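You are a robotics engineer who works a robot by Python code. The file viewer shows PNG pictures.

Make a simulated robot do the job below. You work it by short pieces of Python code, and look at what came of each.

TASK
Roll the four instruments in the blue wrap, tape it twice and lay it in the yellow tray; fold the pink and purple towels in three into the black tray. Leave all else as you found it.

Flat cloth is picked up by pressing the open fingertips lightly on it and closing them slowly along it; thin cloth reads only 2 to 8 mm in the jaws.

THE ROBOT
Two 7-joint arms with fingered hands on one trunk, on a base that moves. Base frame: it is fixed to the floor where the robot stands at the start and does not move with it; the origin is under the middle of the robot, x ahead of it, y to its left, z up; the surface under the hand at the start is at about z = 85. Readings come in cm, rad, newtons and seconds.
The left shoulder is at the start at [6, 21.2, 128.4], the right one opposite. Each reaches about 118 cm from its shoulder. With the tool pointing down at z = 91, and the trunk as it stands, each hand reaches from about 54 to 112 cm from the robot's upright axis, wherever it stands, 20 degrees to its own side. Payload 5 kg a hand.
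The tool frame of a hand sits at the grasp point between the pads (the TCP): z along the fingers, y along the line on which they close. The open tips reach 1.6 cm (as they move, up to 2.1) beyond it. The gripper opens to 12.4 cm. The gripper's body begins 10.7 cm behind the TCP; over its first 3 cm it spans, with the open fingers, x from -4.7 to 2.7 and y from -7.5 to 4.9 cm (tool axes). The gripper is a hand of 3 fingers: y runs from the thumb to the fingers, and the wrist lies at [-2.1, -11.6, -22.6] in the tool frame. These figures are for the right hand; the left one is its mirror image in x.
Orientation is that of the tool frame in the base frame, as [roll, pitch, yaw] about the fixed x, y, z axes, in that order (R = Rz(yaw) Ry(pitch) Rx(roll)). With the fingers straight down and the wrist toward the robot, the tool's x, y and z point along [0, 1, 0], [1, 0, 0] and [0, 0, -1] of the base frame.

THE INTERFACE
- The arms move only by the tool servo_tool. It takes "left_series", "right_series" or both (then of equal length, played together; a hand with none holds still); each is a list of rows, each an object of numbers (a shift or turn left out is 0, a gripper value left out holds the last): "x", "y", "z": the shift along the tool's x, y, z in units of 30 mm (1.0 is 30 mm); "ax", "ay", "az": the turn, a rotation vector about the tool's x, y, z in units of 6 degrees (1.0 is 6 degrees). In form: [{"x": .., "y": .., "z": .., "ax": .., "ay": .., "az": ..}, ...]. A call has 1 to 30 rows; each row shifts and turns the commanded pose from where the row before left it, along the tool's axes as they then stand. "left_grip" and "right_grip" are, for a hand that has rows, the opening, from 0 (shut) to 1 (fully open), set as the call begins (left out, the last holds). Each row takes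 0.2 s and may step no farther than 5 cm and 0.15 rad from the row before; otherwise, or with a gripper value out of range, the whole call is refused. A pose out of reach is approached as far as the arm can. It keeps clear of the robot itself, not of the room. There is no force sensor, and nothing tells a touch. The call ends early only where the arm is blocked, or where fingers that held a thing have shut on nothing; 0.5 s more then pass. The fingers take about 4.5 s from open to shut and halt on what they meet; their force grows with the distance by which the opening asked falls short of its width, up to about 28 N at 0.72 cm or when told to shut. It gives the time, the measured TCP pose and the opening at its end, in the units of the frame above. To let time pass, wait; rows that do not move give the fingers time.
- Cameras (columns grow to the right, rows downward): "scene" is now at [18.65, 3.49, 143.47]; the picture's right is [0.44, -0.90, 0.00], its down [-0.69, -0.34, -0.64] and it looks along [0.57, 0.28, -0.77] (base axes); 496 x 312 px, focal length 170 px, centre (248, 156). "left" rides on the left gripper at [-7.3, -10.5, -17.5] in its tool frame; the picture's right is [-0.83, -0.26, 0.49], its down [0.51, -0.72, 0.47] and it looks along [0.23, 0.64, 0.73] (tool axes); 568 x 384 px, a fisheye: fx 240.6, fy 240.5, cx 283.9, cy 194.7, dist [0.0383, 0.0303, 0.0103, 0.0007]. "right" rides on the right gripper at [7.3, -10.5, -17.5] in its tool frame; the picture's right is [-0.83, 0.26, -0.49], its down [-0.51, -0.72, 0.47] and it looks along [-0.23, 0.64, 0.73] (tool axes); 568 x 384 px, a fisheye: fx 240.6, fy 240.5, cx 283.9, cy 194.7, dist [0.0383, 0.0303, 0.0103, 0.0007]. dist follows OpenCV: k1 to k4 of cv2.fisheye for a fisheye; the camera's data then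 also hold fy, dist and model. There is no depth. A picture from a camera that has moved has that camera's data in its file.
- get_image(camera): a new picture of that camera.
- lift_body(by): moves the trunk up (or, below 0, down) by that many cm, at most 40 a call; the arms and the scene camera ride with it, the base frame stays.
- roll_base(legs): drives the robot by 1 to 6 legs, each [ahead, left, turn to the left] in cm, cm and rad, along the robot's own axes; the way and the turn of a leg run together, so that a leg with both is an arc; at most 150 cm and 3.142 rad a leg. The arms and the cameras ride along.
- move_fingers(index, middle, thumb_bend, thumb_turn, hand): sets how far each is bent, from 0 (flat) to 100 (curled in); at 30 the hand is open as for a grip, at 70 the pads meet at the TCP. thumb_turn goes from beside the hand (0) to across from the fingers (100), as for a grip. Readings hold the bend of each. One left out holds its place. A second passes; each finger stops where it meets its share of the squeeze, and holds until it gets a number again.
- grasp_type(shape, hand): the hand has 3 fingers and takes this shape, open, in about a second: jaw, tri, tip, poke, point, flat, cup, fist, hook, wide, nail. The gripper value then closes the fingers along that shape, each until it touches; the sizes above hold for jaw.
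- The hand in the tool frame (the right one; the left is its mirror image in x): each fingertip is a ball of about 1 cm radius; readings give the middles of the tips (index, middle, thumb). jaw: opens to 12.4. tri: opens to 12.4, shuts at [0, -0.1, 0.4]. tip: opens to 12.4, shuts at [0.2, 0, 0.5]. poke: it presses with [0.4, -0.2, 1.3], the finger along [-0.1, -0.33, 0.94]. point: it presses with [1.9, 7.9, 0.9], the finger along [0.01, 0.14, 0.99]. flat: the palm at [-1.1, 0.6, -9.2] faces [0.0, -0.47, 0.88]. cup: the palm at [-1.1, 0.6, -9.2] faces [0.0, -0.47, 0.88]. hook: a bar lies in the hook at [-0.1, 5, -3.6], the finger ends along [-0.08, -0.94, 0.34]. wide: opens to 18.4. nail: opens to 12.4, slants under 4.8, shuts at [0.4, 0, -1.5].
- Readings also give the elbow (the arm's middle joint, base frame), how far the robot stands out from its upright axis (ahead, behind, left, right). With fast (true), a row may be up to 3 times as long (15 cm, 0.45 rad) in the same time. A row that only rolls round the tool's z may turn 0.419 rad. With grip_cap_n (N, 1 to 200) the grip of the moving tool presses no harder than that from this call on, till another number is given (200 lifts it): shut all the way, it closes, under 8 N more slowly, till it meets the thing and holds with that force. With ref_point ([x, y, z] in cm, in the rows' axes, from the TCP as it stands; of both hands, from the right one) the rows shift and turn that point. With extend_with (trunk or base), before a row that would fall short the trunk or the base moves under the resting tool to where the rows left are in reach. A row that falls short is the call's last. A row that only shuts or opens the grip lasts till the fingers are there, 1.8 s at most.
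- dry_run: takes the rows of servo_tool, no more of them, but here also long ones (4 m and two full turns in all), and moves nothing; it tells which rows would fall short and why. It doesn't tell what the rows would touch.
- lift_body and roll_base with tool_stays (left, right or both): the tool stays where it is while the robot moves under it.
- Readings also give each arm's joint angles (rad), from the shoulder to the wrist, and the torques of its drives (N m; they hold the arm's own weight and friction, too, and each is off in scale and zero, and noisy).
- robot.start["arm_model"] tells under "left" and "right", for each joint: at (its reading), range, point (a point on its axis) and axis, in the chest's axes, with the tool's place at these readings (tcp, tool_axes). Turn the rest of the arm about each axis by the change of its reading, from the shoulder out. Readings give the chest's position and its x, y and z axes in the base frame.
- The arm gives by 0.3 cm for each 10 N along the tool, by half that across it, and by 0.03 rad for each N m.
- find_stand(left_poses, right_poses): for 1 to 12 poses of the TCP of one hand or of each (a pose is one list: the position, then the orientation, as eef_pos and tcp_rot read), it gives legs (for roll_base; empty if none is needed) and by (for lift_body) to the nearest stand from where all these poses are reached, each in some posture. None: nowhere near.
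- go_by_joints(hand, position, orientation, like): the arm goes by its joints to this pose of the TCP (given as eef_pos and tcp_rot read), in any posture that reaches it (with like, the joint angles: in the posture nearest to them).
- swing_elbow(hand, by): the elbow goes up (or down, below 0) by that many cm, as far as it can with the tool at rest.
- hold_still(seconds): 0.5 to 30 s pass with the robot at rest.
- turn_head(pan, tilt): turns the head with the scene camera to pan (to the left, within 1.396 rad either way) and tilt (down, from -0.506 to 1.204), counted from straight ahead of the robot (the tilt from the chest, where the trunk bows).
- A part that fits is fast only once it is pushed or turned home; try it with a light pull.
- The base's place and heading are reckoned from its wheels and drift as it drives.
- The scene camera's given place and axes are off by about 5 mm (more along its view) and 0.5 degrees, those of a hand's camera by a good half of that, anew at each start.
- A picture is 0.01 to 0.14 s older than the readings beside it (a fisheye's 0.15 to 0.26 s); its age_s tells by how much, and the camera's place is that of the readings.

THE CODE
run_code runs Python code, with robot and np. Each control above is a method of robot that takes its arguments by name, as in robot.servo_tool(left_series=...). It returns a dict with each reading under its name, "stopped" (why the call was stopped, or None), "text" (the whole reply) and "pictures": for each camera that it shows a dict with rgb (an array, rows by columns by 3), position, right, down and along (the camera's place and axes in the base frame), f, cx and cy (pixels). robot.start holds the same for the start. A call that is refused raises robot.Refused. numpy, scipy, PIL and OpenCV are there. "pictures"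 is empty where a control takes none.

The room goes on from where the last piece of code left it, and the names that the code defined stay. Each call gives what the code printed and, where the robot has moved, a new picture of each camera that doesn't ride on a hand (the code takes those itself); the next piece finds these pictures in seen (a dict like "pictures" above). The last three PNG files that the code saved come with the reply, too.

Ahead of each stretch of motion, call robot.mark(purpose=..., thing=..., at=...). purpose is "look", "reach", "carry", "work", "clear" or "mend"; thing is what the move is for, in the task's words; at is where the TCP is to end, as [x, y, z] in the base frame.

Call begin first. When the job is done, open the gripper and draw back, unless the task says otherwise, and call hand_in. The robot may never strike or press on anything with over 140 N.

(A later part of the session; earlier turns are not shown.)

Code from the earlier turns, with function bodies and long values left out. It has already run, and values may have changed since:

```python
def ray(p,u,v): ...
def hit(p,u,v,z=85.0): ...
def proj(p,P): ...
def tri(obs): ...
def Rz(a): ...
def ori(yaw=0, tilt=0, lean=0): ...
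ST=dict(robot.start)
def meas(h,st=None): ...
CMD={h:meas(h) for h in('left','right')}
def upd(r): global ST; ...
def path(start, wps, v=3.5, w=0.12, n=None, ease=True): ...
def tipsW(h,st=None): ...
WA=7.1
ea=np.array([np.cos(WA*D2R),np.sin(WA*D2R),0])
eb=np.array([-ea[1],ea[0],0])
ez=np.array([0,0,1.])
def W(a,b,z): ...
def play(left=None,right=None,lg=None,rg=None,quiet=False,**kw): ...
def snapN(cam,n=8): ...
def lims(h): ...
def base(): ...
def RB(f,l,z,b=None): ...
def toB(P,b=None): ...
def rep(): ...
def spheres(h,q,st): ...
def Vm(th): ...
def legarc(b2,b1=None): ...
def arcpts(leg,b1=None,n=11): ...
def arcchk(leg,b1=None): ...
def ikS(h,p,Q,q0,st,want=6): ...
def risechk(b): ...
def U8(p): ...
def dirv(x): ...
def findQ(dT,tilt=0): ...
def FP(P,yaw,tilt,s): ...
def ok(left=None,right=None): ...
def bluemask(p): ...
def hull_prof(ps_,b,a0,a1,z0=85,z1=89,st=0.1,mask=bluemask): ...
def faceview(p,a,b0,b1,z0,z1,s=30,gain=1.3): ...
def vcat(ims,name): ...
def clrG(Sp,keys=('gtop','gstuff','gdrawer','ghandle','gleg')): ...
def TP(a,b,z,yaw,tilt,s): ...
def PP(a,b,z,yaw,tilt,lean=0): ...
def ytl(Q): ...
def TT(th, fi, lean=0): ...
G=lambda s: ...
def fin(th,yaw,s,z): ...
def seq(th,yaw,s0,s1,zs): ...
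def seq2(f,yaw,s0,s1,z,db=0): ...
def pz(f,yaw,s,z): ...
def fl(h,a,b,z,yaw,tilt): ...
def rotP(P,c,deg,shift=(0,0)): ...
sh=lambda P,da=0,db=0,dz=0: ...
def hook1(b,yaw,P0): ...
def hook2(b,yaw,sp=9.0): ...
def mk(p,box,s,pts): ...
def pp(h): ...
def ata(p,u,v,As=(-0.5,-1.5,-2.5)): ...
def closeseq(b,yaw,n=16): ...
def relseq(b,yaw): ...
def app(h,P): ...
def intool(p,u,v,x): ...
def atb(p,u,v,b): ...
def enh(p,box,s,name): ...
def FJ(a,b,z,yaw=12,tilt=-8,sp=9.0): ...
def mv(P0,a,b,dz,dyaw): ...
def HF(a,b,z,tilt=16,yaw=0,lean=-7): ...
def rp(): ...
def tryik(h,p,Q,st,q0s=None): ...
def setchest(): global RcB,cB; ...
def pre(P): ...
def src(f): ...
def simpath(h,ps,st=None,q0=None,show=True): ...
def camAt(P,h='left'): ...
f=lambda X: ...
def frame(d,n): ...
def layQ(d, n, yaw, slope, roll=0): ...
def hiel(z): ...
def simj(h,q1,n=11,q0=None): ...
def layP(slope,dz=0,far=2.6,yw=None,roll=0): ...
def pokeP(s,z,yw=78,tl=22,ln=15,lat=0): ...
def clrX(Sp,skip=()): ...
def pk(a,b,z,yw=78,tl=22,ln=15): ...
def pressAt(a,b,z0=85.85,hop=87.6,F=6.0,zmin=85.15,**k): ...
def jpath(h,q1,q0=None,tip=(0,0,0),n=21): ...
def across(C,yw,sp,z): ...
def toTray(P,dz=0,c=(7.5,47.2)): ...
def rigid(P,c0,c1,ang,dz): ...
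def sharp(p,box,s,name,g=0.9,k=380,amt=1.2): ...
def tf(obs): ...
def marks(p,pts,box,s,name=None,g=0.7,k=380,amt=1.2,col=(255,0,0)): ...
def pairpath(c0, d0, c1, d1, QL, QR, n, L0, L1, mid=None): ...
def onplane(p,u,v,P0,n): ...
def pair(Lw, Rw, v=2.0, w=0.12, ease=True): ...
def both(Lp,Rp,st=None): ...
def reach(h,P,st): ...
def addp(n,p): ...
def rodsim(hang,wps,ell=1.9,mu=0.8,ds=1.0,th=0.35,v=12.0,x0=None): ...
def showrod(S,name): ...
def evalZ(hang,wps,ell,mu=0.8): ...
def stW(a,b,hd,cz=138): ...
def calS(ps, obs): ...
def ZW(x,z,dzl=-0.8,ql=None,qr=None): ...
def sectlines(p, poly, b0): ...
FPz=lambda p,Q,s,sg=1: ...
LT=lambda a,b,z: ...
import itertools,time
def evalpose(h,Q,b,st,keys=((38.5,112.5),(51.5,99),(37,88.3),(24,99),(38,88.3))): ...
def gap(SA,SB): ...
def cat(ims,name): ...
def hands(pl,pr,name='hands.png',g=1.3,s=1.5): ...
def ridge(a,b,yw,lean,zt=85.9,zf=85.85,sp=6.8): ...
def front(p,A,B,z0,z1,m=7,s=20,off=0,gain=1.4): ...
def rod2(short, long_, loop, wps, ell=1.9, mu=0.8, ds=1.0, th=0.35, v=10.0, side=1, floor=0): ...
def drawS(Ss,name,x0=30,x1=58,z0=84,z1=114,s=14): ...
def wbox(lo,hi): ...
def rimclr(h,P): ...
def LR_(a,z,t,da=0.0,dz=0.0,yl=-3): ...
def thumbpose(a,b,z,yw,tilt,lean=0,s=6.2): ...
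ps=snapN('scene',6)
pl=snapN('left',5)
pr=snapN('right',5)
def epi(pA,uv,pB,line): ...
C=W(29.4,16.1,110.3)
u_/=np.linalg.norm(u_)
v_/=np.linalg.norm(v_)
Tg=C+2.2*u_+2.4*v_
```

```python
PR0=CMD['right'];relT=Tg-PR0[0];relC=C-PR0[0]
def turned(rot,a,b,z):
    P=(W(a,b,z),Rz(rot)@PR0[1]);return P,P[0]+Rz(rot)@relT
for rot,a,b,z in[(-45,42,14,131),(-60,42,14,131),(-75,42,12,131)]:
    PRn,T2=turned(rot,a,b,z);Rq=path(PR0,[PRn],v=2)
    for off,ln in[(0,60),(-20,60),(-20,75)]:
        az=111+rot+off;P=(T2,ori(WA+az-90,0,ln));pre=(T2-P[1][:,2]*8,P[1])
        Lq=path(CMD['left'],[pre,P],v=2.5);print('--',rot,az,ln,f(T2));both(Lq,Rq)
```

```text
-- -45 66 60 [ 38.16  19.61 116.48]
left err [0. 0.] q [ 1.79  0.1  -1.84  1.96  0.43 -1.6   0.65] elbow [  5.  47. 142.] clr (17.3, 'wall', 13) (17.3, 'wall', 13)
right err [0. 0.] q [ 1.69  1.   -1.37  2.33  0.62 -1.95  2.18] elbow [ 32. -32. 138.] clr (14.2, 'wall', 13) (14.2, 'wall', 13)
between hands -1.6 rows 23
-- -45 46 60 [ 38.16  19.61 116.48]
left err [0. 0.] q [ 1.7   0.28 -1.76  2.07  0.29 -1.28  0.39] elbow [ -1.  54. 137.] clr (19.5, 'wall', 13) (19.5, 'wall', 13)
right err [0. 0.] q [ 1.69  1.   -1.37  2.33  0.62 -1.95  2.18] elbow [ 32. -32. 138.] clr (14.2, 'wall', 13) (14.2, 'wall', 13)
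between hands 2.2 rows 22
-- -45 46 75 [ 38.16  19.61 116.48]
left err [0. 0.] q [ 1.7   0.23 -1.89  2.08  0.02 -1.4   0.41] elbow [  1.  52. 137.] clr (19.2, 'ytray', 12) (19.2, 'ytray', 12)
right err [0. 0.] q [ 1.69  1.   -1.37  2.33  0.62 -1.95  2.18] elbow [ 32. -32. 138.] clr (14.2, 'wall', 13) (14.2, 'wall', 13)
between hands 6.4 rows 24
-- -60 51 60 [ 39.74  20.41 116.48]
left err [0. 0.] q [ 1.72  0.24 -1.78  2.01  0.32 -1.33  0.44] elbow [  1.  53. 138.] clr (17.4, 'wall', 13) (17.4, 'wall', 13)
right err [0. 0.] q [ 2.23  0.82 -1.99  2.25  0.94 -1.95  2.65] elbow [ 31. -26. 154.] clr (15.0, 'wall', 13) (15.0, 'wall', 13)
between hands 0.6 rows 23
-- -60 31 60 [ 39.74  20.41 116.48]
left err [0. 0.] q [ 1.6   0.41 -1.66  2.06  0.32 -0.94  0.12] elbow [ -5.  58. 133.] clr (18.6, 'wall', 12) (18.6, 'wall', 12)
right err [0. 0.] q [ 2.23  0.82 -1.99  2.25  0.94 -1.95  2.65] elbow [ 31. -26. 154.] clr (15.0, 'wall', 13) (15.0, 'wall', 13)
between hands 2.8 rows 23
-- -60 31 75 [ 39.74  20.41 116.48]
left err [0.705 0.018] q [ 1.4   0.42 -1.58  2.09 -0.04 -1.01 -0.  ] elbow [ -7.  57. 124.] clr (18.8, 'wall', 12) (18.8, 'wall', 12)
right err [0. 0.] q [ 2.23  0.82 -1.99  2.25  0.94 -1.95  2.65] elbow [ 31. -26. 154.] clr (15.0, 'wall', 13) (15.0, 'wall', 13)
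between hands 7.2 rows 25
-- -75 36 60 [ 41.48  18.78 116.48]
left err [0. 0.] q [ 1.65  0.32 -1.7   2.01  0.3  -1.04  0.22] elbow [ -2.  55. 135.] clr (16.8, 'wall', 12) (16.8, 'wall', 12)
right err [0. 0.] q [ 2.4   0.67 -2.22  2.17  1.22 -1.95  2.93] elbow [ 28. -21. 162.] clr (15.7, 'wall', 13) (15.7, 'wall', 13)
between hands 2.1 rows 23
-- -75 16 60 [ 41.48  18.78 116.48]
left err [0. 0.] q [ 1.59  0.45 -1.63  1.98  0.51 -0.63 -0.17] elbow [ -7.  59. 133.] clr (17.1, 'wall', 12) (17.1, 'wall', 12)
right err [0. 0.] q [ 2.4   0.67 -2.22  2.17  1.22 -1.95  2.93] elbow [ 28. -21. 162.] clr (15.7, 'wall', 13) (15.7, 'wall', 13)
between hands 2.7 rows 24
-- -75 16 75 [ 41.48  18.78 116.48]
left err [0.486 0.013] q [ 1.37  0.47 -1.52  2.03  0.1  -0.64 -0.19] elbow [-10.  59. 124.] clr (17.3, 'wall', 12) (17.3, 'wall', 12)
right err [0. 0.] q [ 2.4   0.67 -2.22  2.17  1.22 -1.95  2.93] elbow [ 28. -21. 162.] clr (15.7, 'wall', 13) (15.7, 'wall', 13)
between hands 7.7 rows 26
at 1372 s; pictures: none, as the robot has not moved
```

```python
PRn=(W(42,14,131),ori(WA-12,16,30));M=PRn[1]@PR0[1].T;T2=PRn[0]+Rz(-39)@relT
Rq=path(PR0,[PRn],v=2)
az=52;QL=ori(WA+az-90,0,70);pre=(T2-QL[:,2]*13+1*eb,QL)
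Lw=[(W(20,28,115),ori(WA-25,8,20)),pre]
Lq=path(CMD['left'],Lw,v=2.5,w=0.125);Rq=path(PR0,[PRn],n=14)
both(Lq+path(pre,[(T2,QL)]),Rq);print(f(T2),f(pre[0]),len(Lq));print(ok(Lq+path(pre,[(T2,QL)]),Rq))
```

```text
left err [0. 0.] q [ 1.68  0.19 -1.82  2.07  0.13 -1.5   0.42] elbow [  2.  51. 136.] clr (18.9, 'ytray', 12) (18.9, 'ytray', 12)
right err [0. 0.] q [ 1.55  1.07 -1.19  2.35  0.65 -1.79  2.06] elbow [ 31. -36. 135.] clr (13.4, 'wall', 13) (13.4, 'wall', 13)
between hands 7.0 rows 27
[ 37.59  19.18 116.48] [ 30.07  10.55 120.93] 21
True
at 1372 s; pictures: scene
```

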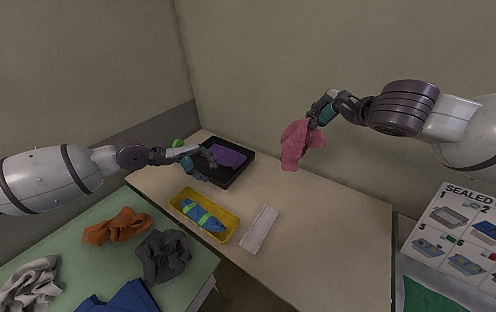

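```python
robot.mark(purpose='reach',thing='pink towel',at=list(pre[0]))
play(Lq,Rq+[Rq[-1]]*(len(Lq)-len(Rq)),lg=G(6.5))
time.sleep(0.8)
ps=snapN('scene',5);pl=snapN('left',4);pr=snapN('right',4);hands(pl,pr,g=1.4)
```

```text
left t 1376.6 pos [ 79.73   8.4  120.89] err [ 0.02 -0.04 -0.04] rot err [ 0.3 -0.1  0.1] w 4.36 tips [[-0.95, 3.22, 0.5], [1.53, 3.14, 0.49], [0.03, -3.29, 0.37]] 
   q [1.696, 0.045, -1.752, 2.199, 0.213, -1.78, 0.433] tau [32.77, 0.87, 17.5, 0.45, -1.35, -0.33, 0.39] elbow [51.32, 39.5, 137.5] bend [56.0, 56.0, 56.0, 100.0]
right t 1376.6 pos [ 91.09  13.3  130.92] err [ 0.01 -0.13 -0.08] rot err [0.1 0.1 0. ] w 0.75 tips [[0.8, 1.06, 0.38], [-1.5, 0.9, 0.42], [0.09, -0.83, 0.08]] 
   q [1.559, 1.079, -1.204, 2.347, 0.653, -1.778, 2.065] tau [31.23, 2.51, 16.62, -1.53, -2.33, 0.36, 0.32] elbow [86.28, -37.49, 135.69] bend [70.0, 70.0, 68.0, 100.0]
at 1379 s; pictures: scene, hands.png
```

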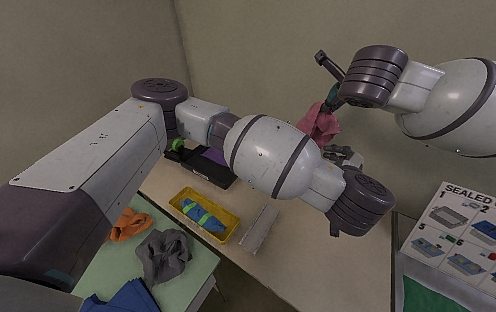

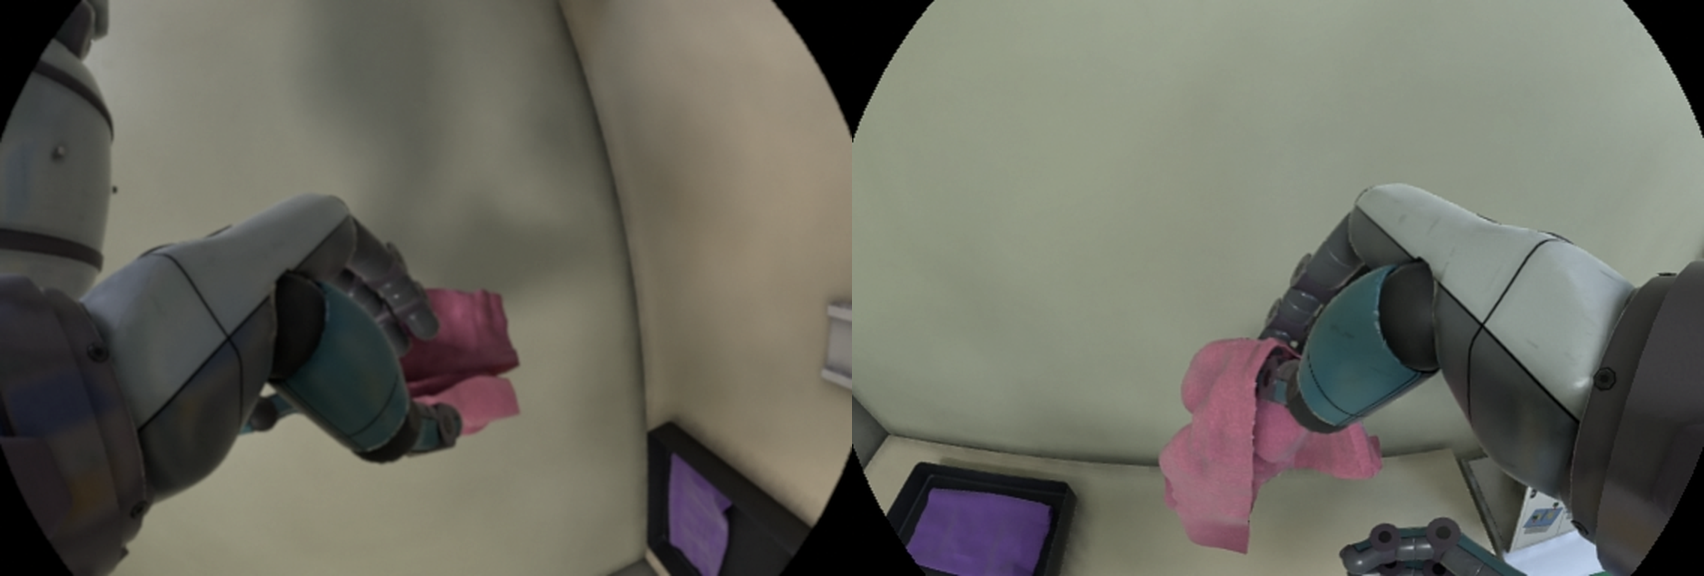

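```python
sharp(pl,(255,180,365,310),7,'l.png',g=0.8);sharp(pr,(190,290,320,384),8,'r.png',g=0.8)
Cp=PRn[0]+Rz(-39)@relC;print(f(Cp),proj(pl,Cp),proj(pr,Cp),f(pl['position']),f(pr['position']))
```

```text
[ 35.96  17.35 114.3 ] [344.71599058 255.51500378] [255.35732163 366.54689725] [ 10.12   2.04 119.88] [ 27.17  16.34 146.68]
at 1379 s; pictures: l.png, r.png
```

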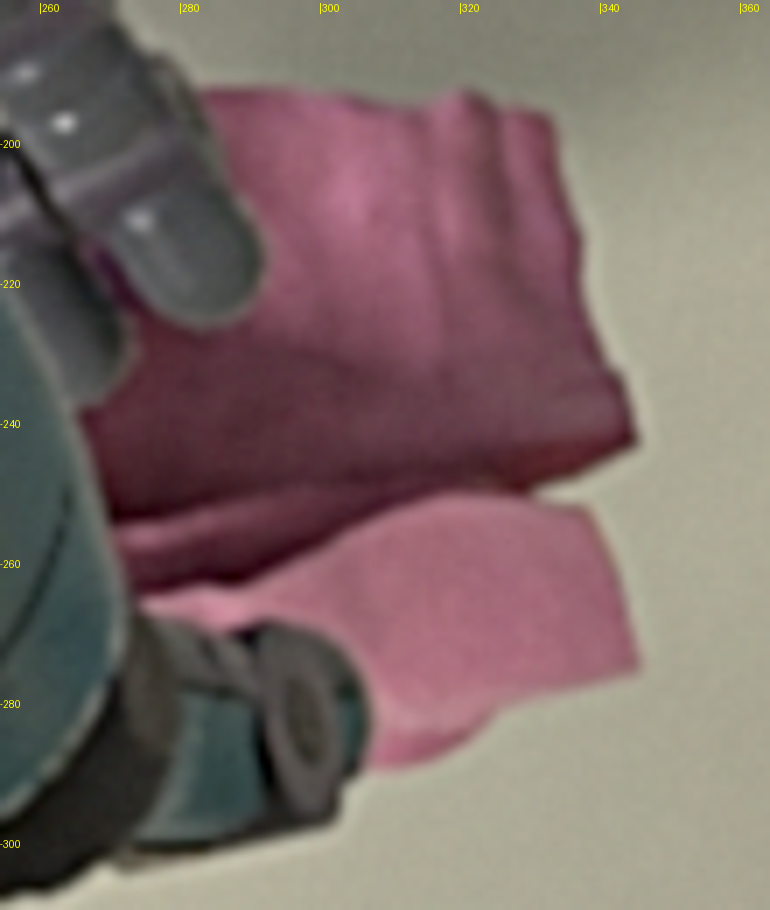

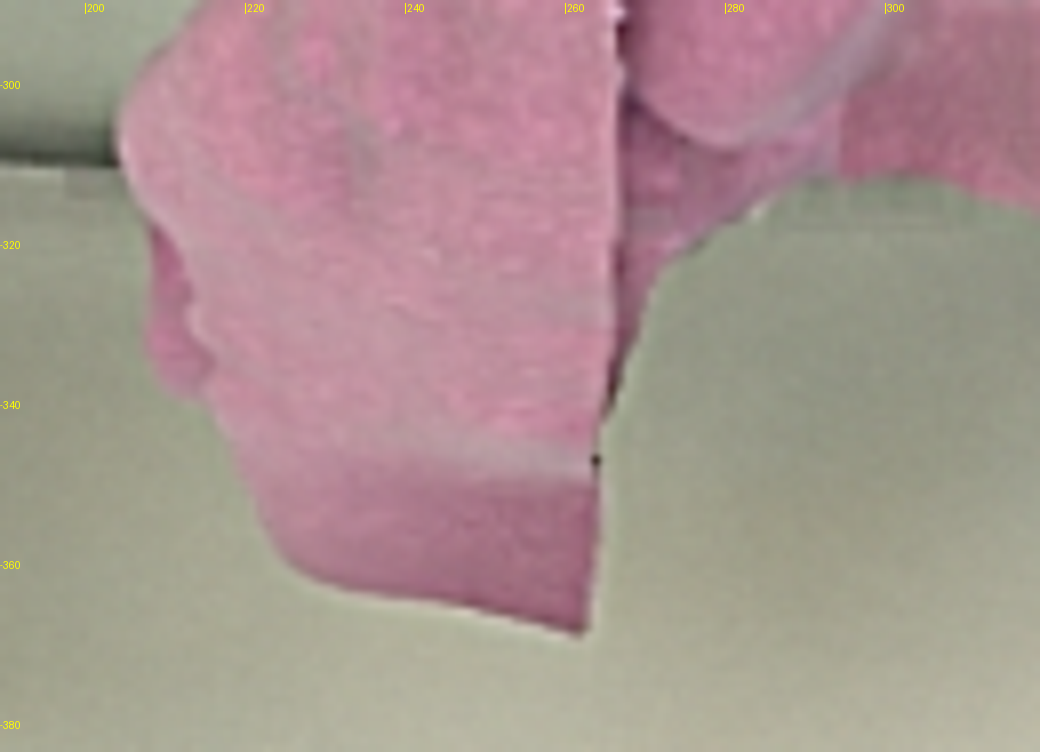

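```python
C=tf([(pl,338,252),(pr,262.5,368.7)]);Bt=tf([(pl,345.5,275),(pr,226,361)])
H1=epi(pr,(264.3,349),pl,[(335,251.5),(300,256)]);H2=epi(pr,(266,330),pl,[(318,249.5),(285,263)])
Bk=tf([(pl,345.5,242.5),(pr,213,339)])
print([f(hit(pl,u,v,114.5)) for u,v in[(333,196),(345.5,242.5)]])
```

```text
[ 35.49  16.39 115.07] [0.09 0.09] dist from right tcp 17.3
[ 36.74  20.88 114.63] [0.16 0.16] dist from right tcp 18.5
(264.3, 349) [  0.   311.08 254.58] [ 36.95  16.14 118.18]
(266, 330) [  0.3 285.  263. ] [ 37.72  16.15 121.69]
[ 41.69  21.31 112.2 ] [2.33 2.33] dist from right tcp 20.1
[array([ 33.16,   8.75, 114.5 ]), array([ 33.01,  14.11, 114.5 ])]
at 1379 s; pictures: none, as the robot has not moved
```

```python
sharp(pr,(250,250,370,345),8,'r.png',g=0.8)
for uv in[(333,196),(337,215),(345.5,242.5),(305,193),(330,250)]:
    d=ray(pl,*uv);print(uv,[ (f(pl['position']+d*t).tolist(),proj(pr,pl['position']+d*t).round(0).tolist()) for t in(30,34,38,42)])
```

```text
(333, 196) [([38.22, 10.23, 113.32], [308.0, 349.0]), ([41.97, 11.32, 112.44], [296.0, 327.0]), ([45.72, 12.41, 111.57], [286.0, 309.0]), ([49.47, 13.5, 110.69], [277.0, 292.0])]
(337, 215) [([37.53, 12.5, 113.62], [292.0, 354.0]), ([41.18, 13.9, 112.78], [279.0, 333.0]), ([44.84, 15.29, 111.95], [268.0, 313.0]), ([48.49, 16.69, 111.11], [258.0, 296.0])]
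(345.5, 242.5) [([36.1, 15.74, 113.77], [268.0, 366.0]), ([39.56, 17.57, 112.96], [253.0, 344.0]), ([43.03, 19.39, 112.15], [241.0, 324.0]), ([46.49, 21.22, 111.33], [230.0, 307.0])]
(305, 193) [([39.11, 8.94, 116.45], [320.0, 333.0]), ([42.98, 9.86, 115.99], [308.0, 310.0]), ([46.84, 10.78, 115.53], [297.0, 289.0]), ([50.71, 11.7, 115.07], [288.0, 271.0])]
(330, 250) [([36.32, 16.09, 115.84], [265.0, 360.0]), ([39.81, 17.96, 115.3], [250.0, 336.0]), ([43.3, 19.83, 114.76], [236.0, 315.0]), ([46.8, 21.71, 114.22], [225.0, 296.0])]
at 1379 s; pictures: r.png
```

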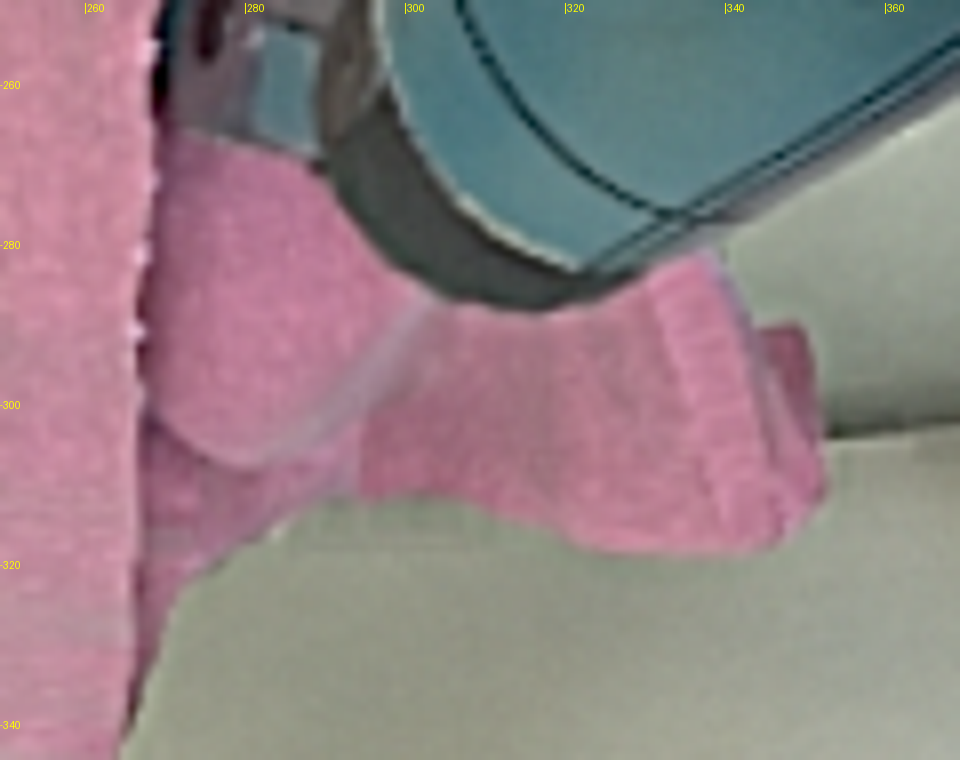

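```python
u_=(Bt-C)/np.linalg.norm(Bt-C);v_=(H1-C)/np.linalg.norm(H1-C);T2=C+2.2*u_+2.2*v_;print(f(T2))
QL=ori(WA-33,0,70);PLc=(T2,QL)
Lq=path(CMD['left'],[(T2-QL[:,2]*6,QL),PLc],v=1.6);both(Lq,None);g=ok(Lq,None);print(g)
if g:
    robot.mark(purpose='reach',thing='pink towel',at=list(T2))
    play(Lq,None,quiet=True)
    pl=snapN('left',3);pr=snapN('right',3)
    sharp(pl,(230,150,365,320),5,'l.png',g=0.8);sharp(pr,(170,250,350,384),5,'r.png',g=0.8)
```

```text
[ 37.01  18.34 116.85]
left err [0. 0.] q [ 1.67  0.14 -1.81  2.04  0.16 -1.61  0.44] elbow [  4.  49. 136.] clr (19.7, 'wall', 13) (19.7, 'wall', 13)
between hands 6.8 rows 10
True
at 1382 s; pictures: scene, l.png, r.png
```

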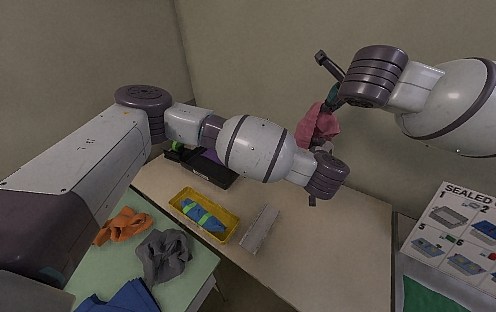

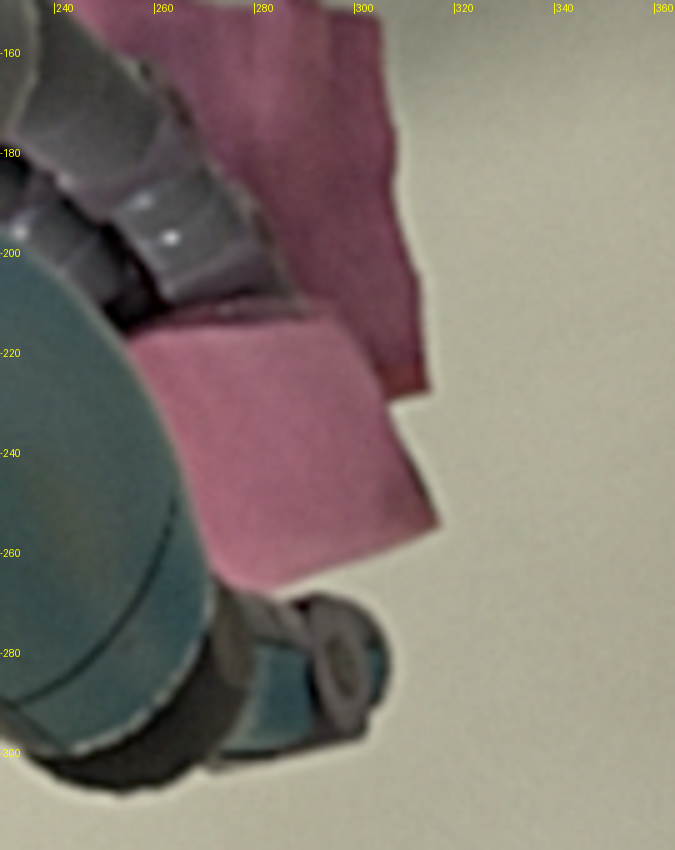

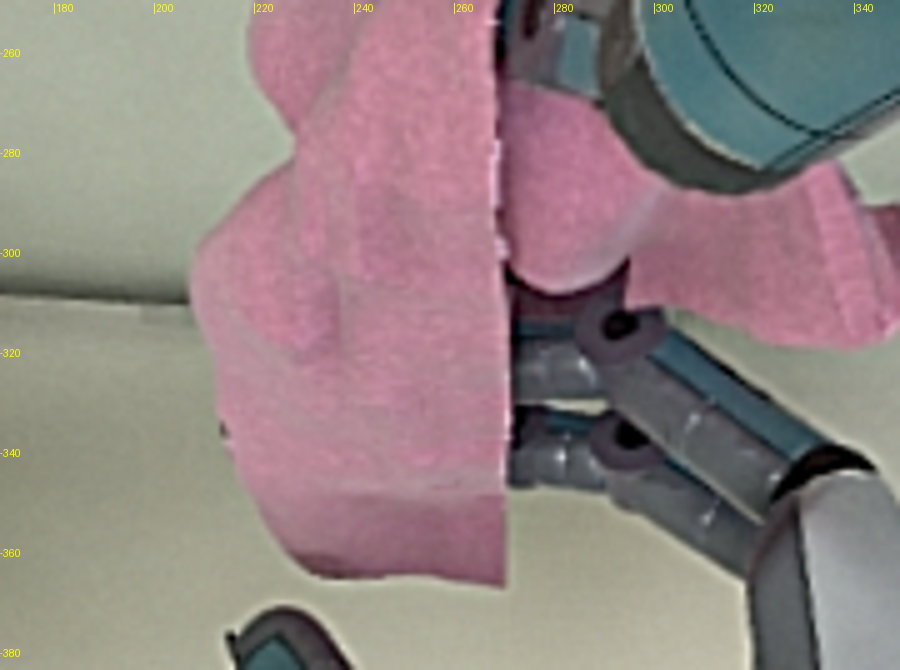

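```python
play([PLc]*9,None,lg=0,grip_cap_n=24)
pl=snapN('left',3);pr=snapN('right',3)
sharp(pl,(230,150,365,320),5,'l.png',g=0.8);sharp(pr,(170,250,350,384),5,'r.png',g=0.8)
La=(W(32,21,121),ori(WA-30,0,58))
both(path(CMD['left'],[La],v=1.6),None);print(np.linalg.norm(La[0]-CMD['right'][0]))
```

```text
left t 1386.2 pos [ 85.53  17.07 116.88] err [-0.03 -0.01  0.03] rot err [ 0.2  0.  -0. ] w 0.0 tips [[-0.98, 0.41, 0.58], [1.4, 0.28, 0.39], [0.03, -0.99, 0.42]] 
   q [1.67, 0.138, -1.81, 2.042, 0.161, -1.616, 0.44] tau [35.16, -0.76, 17.45, -0.35, -1.39, -0.5, 0.15] elbow [48.4, 42.88, 136.01] bend [70.0, 71.0, 70.0, 100.0]
left err [0. 0.] q [ 1.69  0.26 -1.64  2.17  0.4  -1.64  0.45] elbow [ -0.  53. 137.] clr (20.0, 'wall', 13) (20.0, 'wall', 13)
between hands 3.1 rows 7
15.779733838059503
at 1386 s; pictures: scene, l.png, r.png
```

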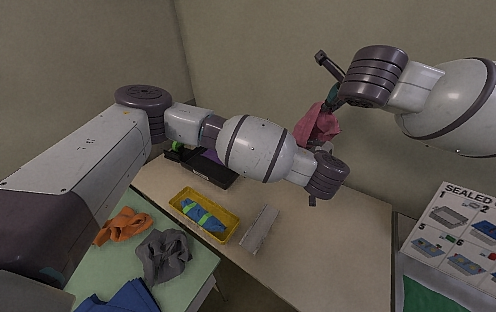

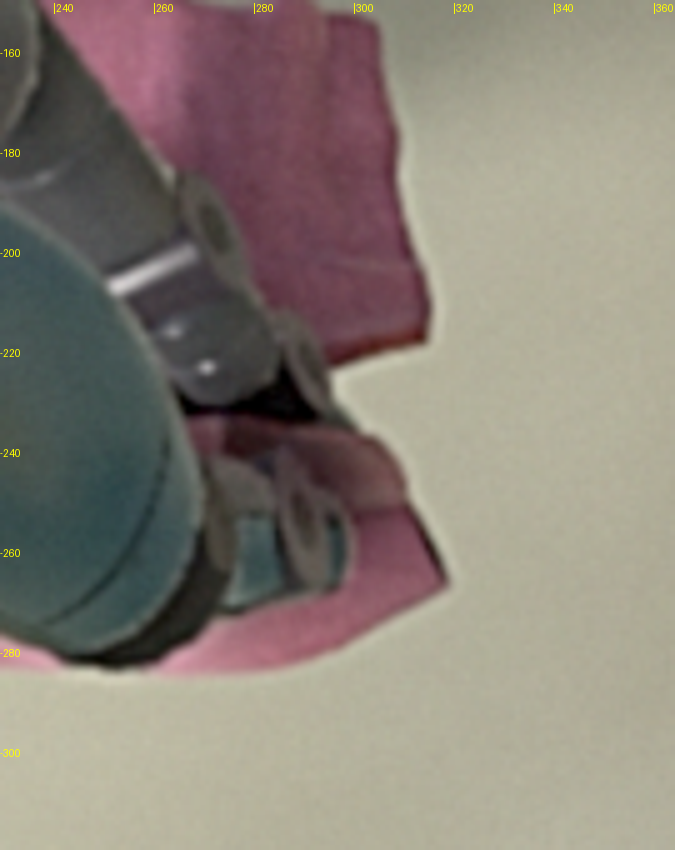

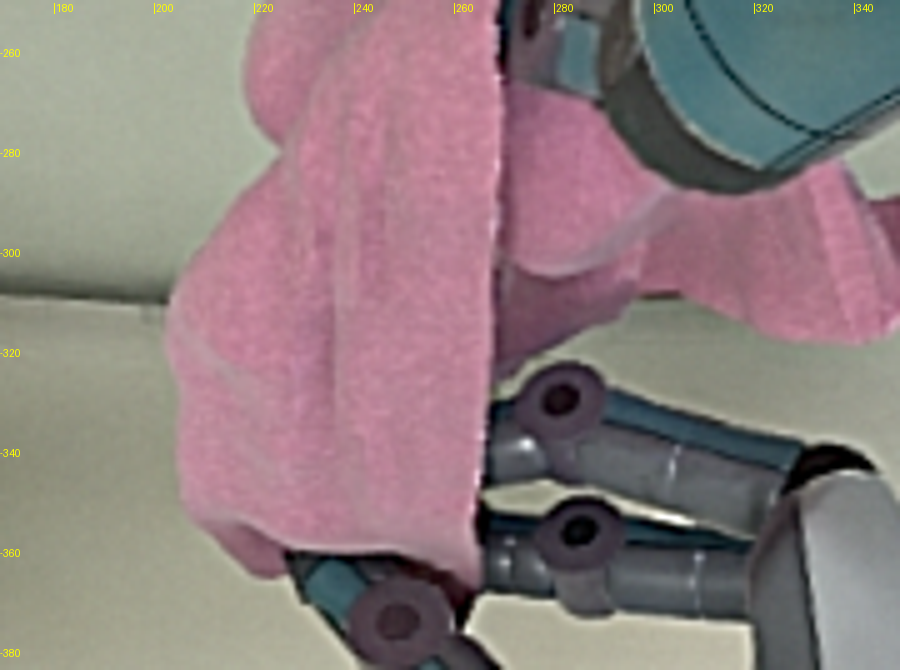

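```python
La=(W(32.5,19,119),ori(WA-33,0,66));Ra=(W(43,13,128.5),ori(WA-8,16,34))
L1,R1=pair([La],[Ra],v=1.6);both(L1,R1);print(np.linalg.norm(La[0]-Ra[0]))
c=dict(CMD);CMD['left']=La;CMD['right']=Ra
Lw=[(W(32,22,119.5),ori(WA-31,2,60)),(W(32,29,124),ori(WA-12,12,18)),(W(32.8,31,134),ori(WA+17,20,-30))]
Rw=[(W(42,3,132),ori(WA+4,14,40)),(W(38,-2,126),ori(WA+24,12,42)),(W(34,-1,116),ori(WA+40,10,44))]
L2,R2=pair(Lw,Rw,v=2.4,w=0.125);CMD.update(c)
both(L1+L2,R1+R2);print(len(L2),ok(L1+L2,R1+R2))
```

```text
left err [0. 0.] q [ 1.69  0.2  -1.75  2.17  0.24 -1.66  0.45] elbow [  2.  51. 137.] clr (20.2, 'wall', 13) (20.2, 'wall', 13)
right err [0. 0.] q [ 1.49  1.17 -1.21  2.37  0.6  -1.59  2.08] elbow [ 28. -40. 135.] clr (12.2, 'wall', 13) (12.2, 'wall', 13)
between hands 4.7 rows 5
15.37855649922969
left err [0. 0.] q [ 1.39  0.64 -0.99  2.14  0.81 -1.26  1.39] elbow [-16.  64. 128.] clr (20.2, 'wall', 13) (20.2, 'wall', 13)
right err [0. 0.] q [ 1.41  1.77 -1.55  2.24  2.04 -0.35  0.26] elbow [  8. -58. 139.] clr (12.1, 'wall', 13) (12.1, 'wall', 13)
between hands 4.7 rows 27
22 True
at 1386 s; pictures: scene
```

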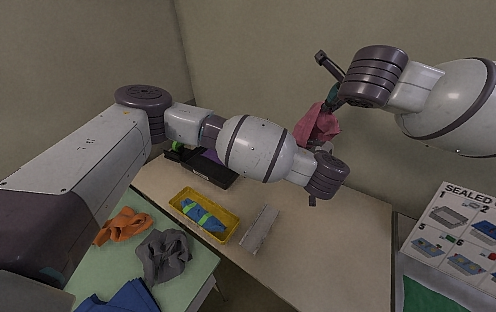

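```python
robot.mark(purpose='carry',thing='pink towel',at=list(La[0]))
play(L1,R1,quiet=True)
robot.mark(purpose='clear',thing='pink towel',at=list(Ra[0]))
play(None,[Ra]*5,rg=G(7.5),quiet=True)
pl=snapN('left',2);pr=snapN('right',2);hands(pl,pr,g=1.4)
```

```text
at 1391 s; pictures: scene, hands.png
```

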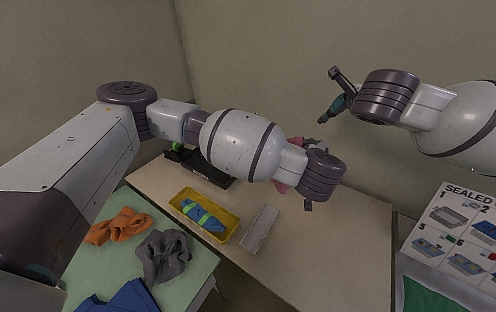

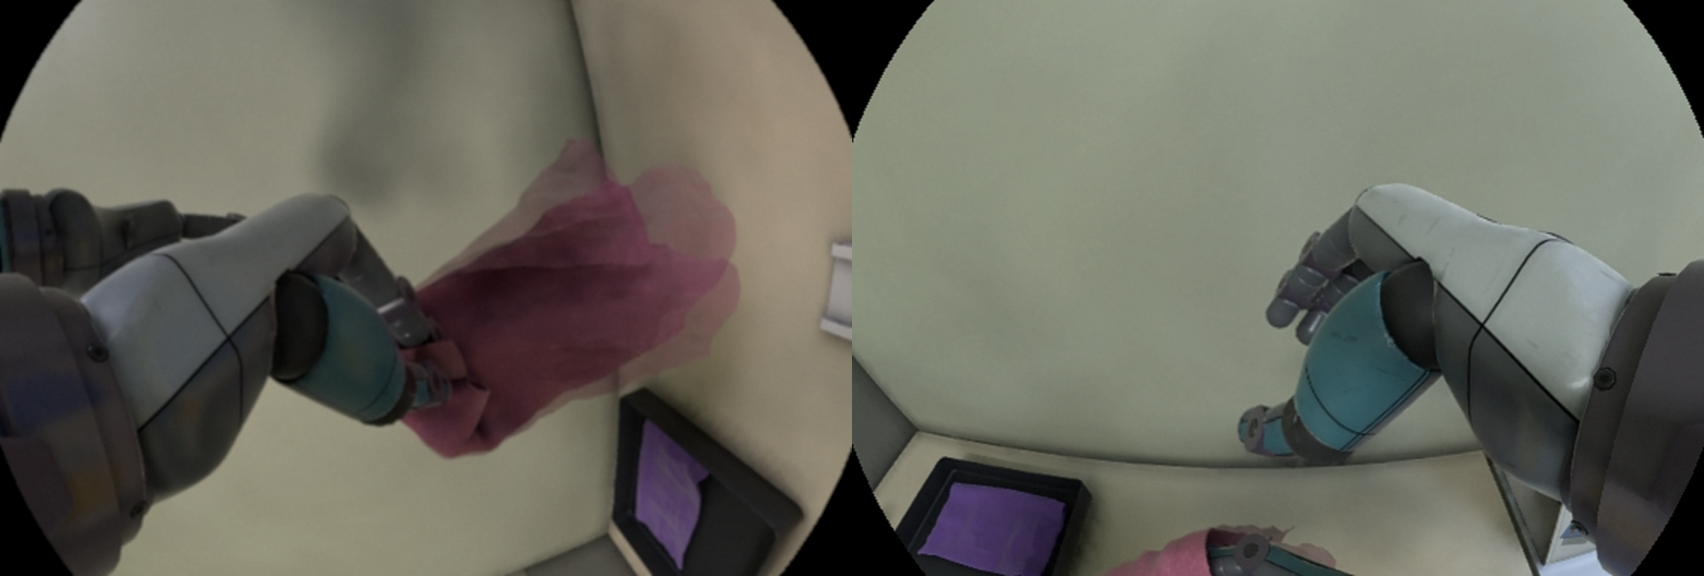

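```python
Rw=[(W(42,3,132),ori(WA+4,14,40)),(W(39,-1,126),ori(WA+20,12,40)),(W(36,1,117),ori(WA+32,10,40))]
L2,R2=pair(Lw,Rw,v=2.4,w=0.125);both(L2,R2)
robot.mark(purpose='carry',thing='pink towel',at=list(Lw[-1][0]))
play(L2,R2,rg=G(6.5),quiet=True)
time.sleep(2)
ps=snapN('scene',4);pl=snapN('left',2);pr=snapN('right',2);hands(pl,pr,g=1.4)
sharp(ps,(200,70,340,240),6,'sc.png')
```

```text
left err [0. 0.] q [ 1.4   0.64 -0.99  2.14  0.81 -1.26  1.39] elbow [-16.  64. 128.] clr (22.7, 'wall', 13) (22.7, 'wall', 13)
right err [0. 0.] q [ 1.26  1.73 -1.35  2.3   1.36 -0.35  0.99] elbow [ 10. -57. 140.] clr (12.2, 'wall', 13) (12.2, 'wall', 13)
between hands 5.0 rows 22
at 1398 s; pictures: scene, hands.png, sc.png
```

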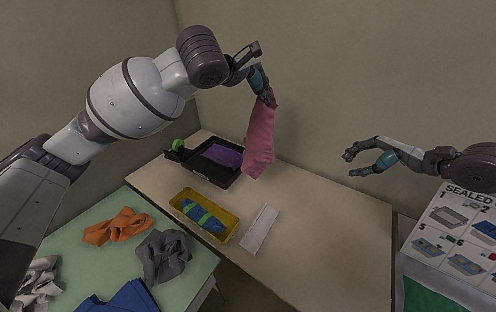

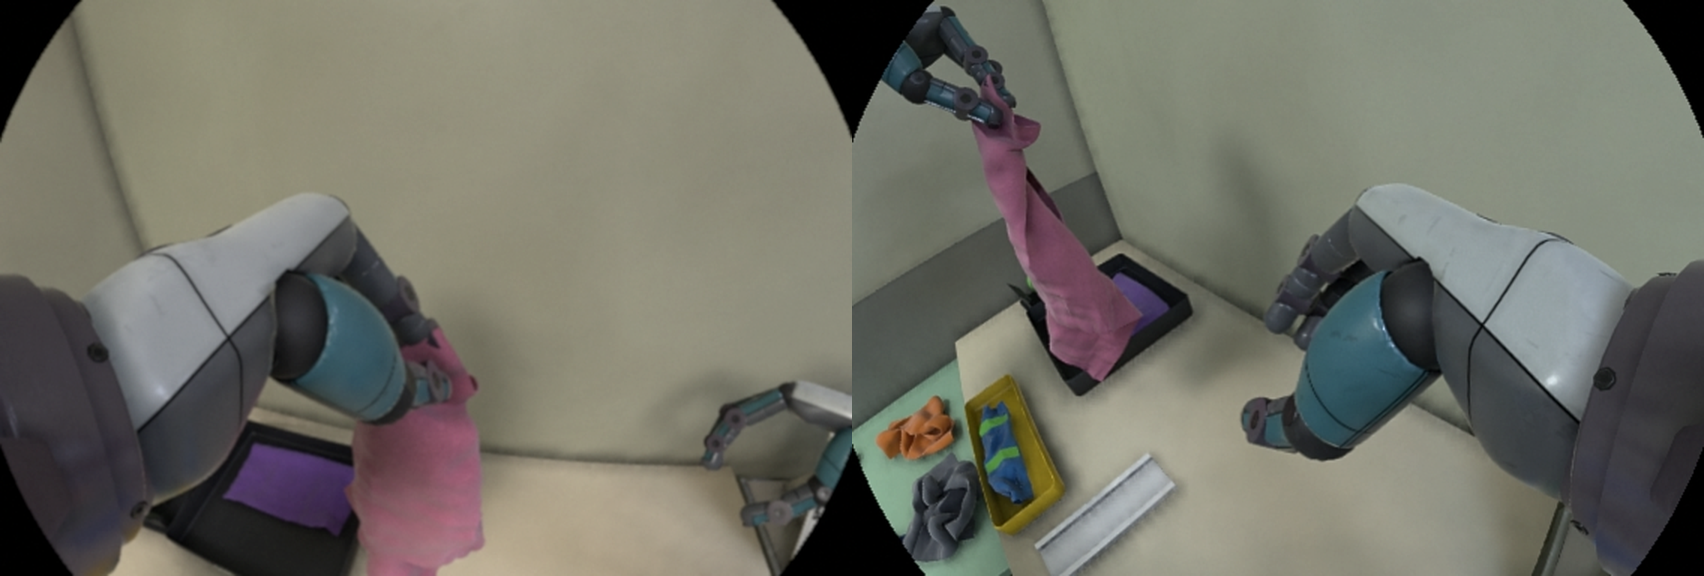

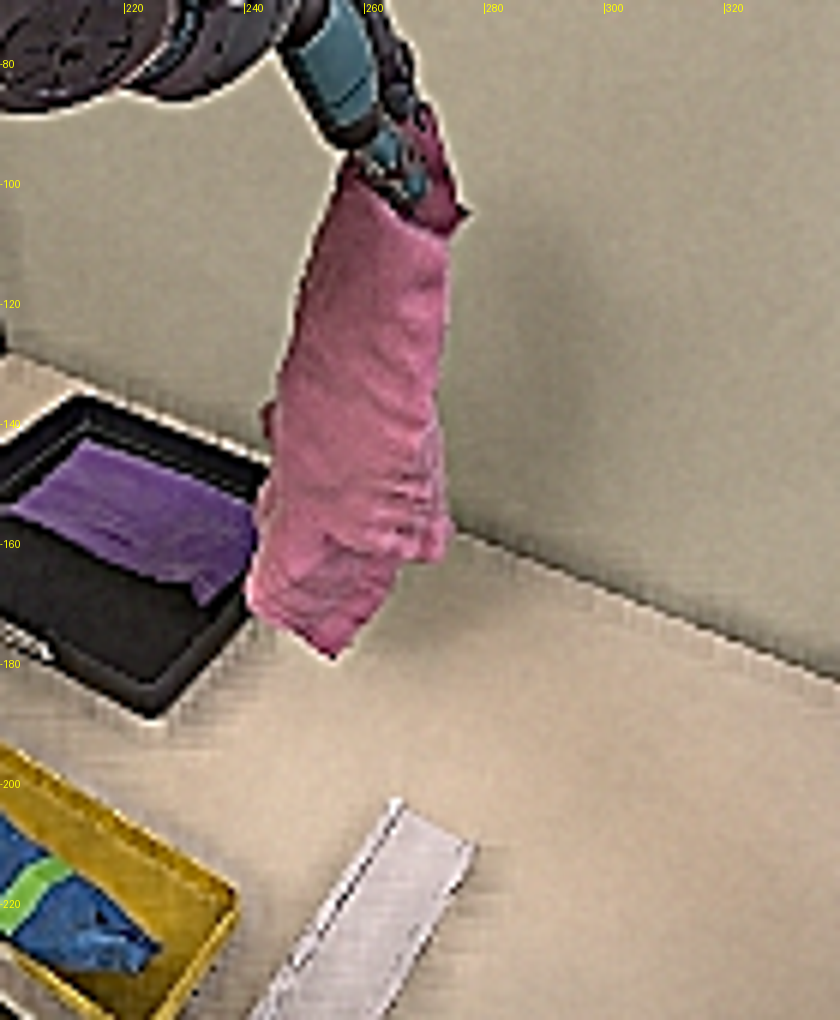

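```python
ps=snapN('scene',6);pl=snapN('left',4);pr=snapN('right',5)
sharp(pr,(60,30,220,270),4,'r.png',g=0.8);sharp(ps,(230,85,290,185),10,'sc.png');sharp(pl,(220,200,340,384),5,'l.png',g=0.8)
print(proj(ps,tipsW('left')[2]),proj(ps,tipsW('right')[2]),f(pr['position']),f(pl['position']))
```

```text
[269.04683225 100.39011109] [355.25221297 175.46826203] [ 26.82  -9.83 133.39] [ 17.47  26.44 148.69]
at 1398 s; pictures: r.png, sc.png, l.png
```

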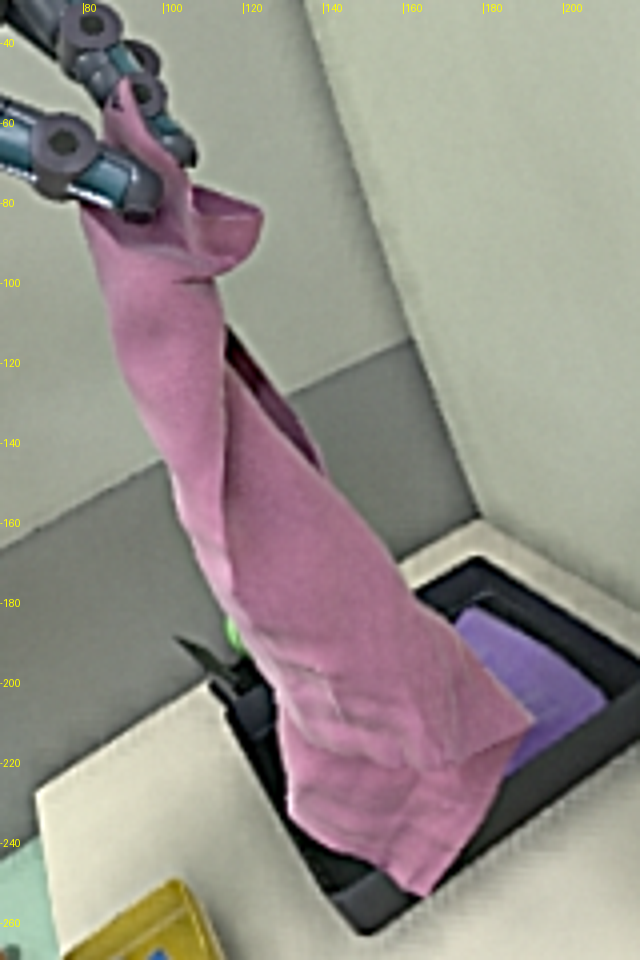

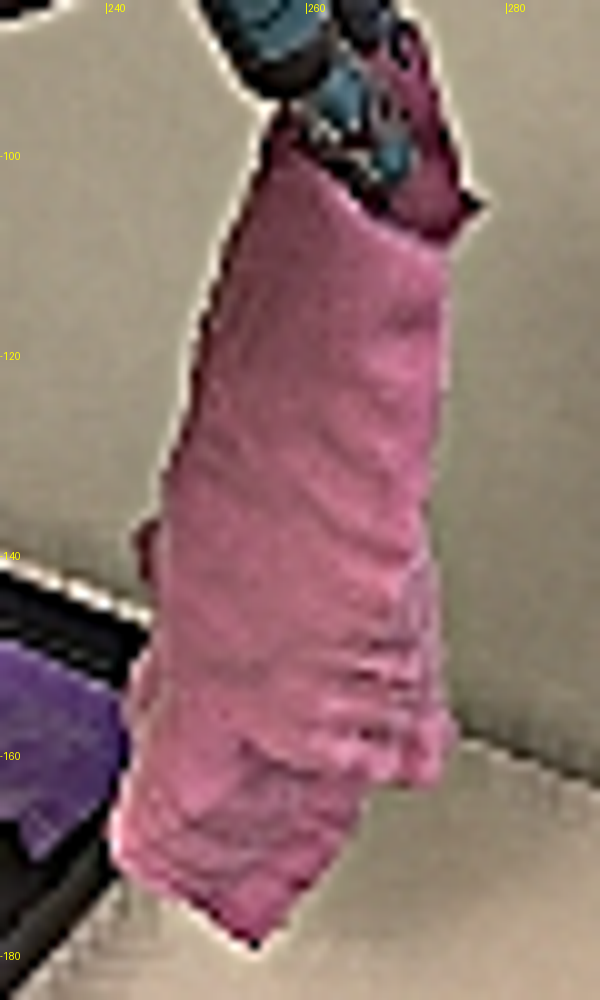

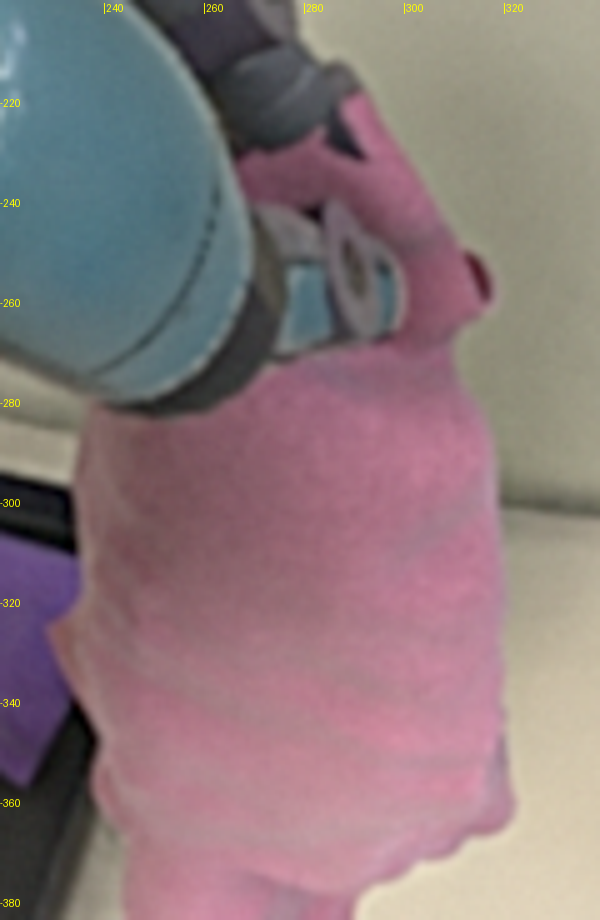

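```python
pc=calS(ps,[(tipsW('left')[2],268,99.3),(tipsW('right')[2],353,173.3)])
TL=meas('left')[0]
for nm,obs in dict(bot=[(pc,254.8,179.3),(pr,166,254)],side=[(pc,275.2,157.5),(pr,193.5,209),(pl,321,352)],back=[(pc,242.7,138.5),(pl,228.5,324.5)],lft=[(pc,240.5,170),(pr,131.5,233)]).items():
    X,res=tri(obs);print(nm,f(X),res,round(np.linalg.norm(X-TL),1),proj(pr,X).round(),proj(pl,X).round())
```

```text
bot [28.37 31.68 98.2 ] [0.09 0.09] 36.1 [166. 254.] [287. 394.]
side [ 35.87  26.52 107.22] [0.47 1.06 1.41] 27.4 [189. 212.] [322. 344.]
back [ 33.6   41.33 113.34] [0.22 0.22] 23.2 [140. 170.] [230. 324.]
lft [ 24.98  36.73 104.26] [0.12 0.12] 31.3 [131. 232.] [250. 398.]
at 1398 s; pictures: none, as the robot has not moved
```

```python
stF,BF=stW(-39.5,2.8,10,138);leg=legarc(BF);print(leg)
b0=base()
for Bq in arcpts(leg,n=4):
    o=[]
    for h in('left','right'):
        q=np.array(ST[h+'_joint angles']);S=spheres(h,q,ST)[0].copy()
        loc=np.array([toB(s[:3],b0) for s in S]);S[:,:3]=[RB(*l,Bq) for l in loc]
        o.append((clrX(S),f(RB(*toB(meas(h)[0],b0),Bq)),f(S[4,:3]).round()))
    print(f(np.r_[Bq[:2],0]),o)
print(ST['stands out'])
```

```text
[-14.249963644496663, 5.7498187168877175, -0.3888220516489979]
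[-24.23   2.58   0.  ] [((23.5, 'wall', 13), array([ 32.75,  31.01, 134.06]), array([-16.,  64., 128.])), ((15.3, 'wall', 15), array([ 36.06,   0.94, 116.92]), array([ 10., -57., 141.]))]
[-29.32   1.99   0.  ] [((25.0, 'wall', 13), array([ 30.86,  22.82, 134.06]), array([-13.,  61., 128.])), ((20.3, 'sign', 15), array([ 30.26,  -7.43, 116.92]), array([ -3., -62., 141.]))]
[-34.43   2.06   0.  ] [((27.4, 'wall', 13), array([ 27.93,  14.94, 134.06]), array([-11.,  59., 128.])), ((24.2, 'sign', 13), array([ 23.42, -14.97, 116.92]), array([-17., -65., 141.]))]
[-39.5   2.8   0. ] [((30.9, 'wall', 13), array([ 24.01,   7.51, 134.06]), array([ -9.,  56., 128.])), ((30.3, 'sign', 13), array([ 15.67, -21.57, 116.92]), array([-31., -66., 141.]))]
[68.0, 26.0, 56.0, 77.0]
at 1398 s; pictures: none, as the robot has not moved
```

```python
robot.mark(purpose='carry',thing='pink towel',at=list(W(24,7.5,134)))
r=robot.roll_base(legs=[leg]);upd(r);print(r['stopped']);rep();print(f(np.r_[base()[:2],0]),np.degrees(base()[2])-WA)
for h in('left','right'):print(h,f(meas(h)[0]),ytl(meas(h)[1]))
Lw=[(W(27,8,132),ori(WA-62,12,-16))]
Lq=path(CMD['left'],Lw,v=2,w=0.09);both(Lq,None);print(ok(Lq,None))
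```

```text
None
chest [-1.700e+00 -1.000e-01  1.381e+02] bow 7.0 out [68.0, 26.0, 56.0, 77.0] travel [-56.2, 0.1] base (11.49, -8.36, 0.295)
   left tcp [ 74.    3.8 134. ] elbow [ 36.  48. 128.] q [1.389, 0.634, -0.977, 2.147, 0.798, -1.271, 1.393]
   right tcp [ 69.1 -26.1 116.8] elbow [ 28. -75. 141.] q [1.218, 1.737, -1.323, 2.302, 1.353, -0.339, 1.0]
[-39.77   2.93   0.  ] 9.302254956359286
left [ 23.76   6.72 133.98] (np.float64(-5.9), np.float64(20.3), np.float64(-30.1))
right [ 14.99 -22.31 116.83] (np.float64(9.0), np.float64(9.9), np.float64(40.0))
left err [0. 0.] q [ 1.45  0.5  -0.93  1.58  1.75 -1.29 -0.12] elbow [ -4.  51. 130.] clr (24.7, 'wall', 15) (24.7, 'wall', 15)
between hands 22.3 rows 15
True
at 1401 s; pictures: scene
```

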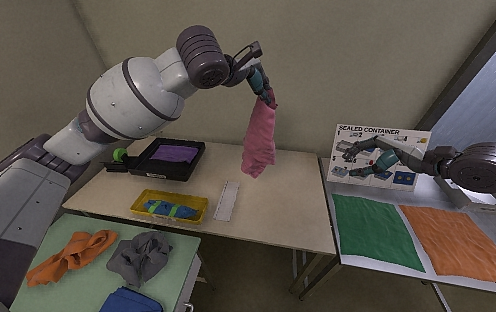

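```python
Rw=[(W(20,-16,113),ori(WA+4,6,52))]
Lq,Rq=pair(Lw,Rw,v=2,w=0.09);both(Lq,Rq);g=ok(Lq,Rq);print(g)
if g:
    robot.mark(purpose='reach',thing='pink towel',at=list(Rw[-1][0]))
    play(Lq,Rq,quiet=True);time.sleep(2)
    ps=snapN('scene',6);pl=snapN('left',3);pr=snapN('right',4);hands(pl,pr,g=1.4)
    sharp(ps,(225,85,320,200),8,'sc.png')
```

```text
left err [0. 0.] q [ 1.45  0.5  -0.93  1.58  1.75 -1.29 -0.12] elbow [ -4.  51. 130.] clr (24.7, 'wall', 15) (24.7, 'wall', 15)
right err [0. 0.] q [ 1.19  1.54 -1.39  2.19  1.09 -0.23  1.38] elbow [-24. -64. 136.] clr (24.5, 'sign', 13) (24.5, 'sign', 13)
between hands 22.3 rows 15
True
at 1409 s; pictures: scene, hands.png, sc.png
```

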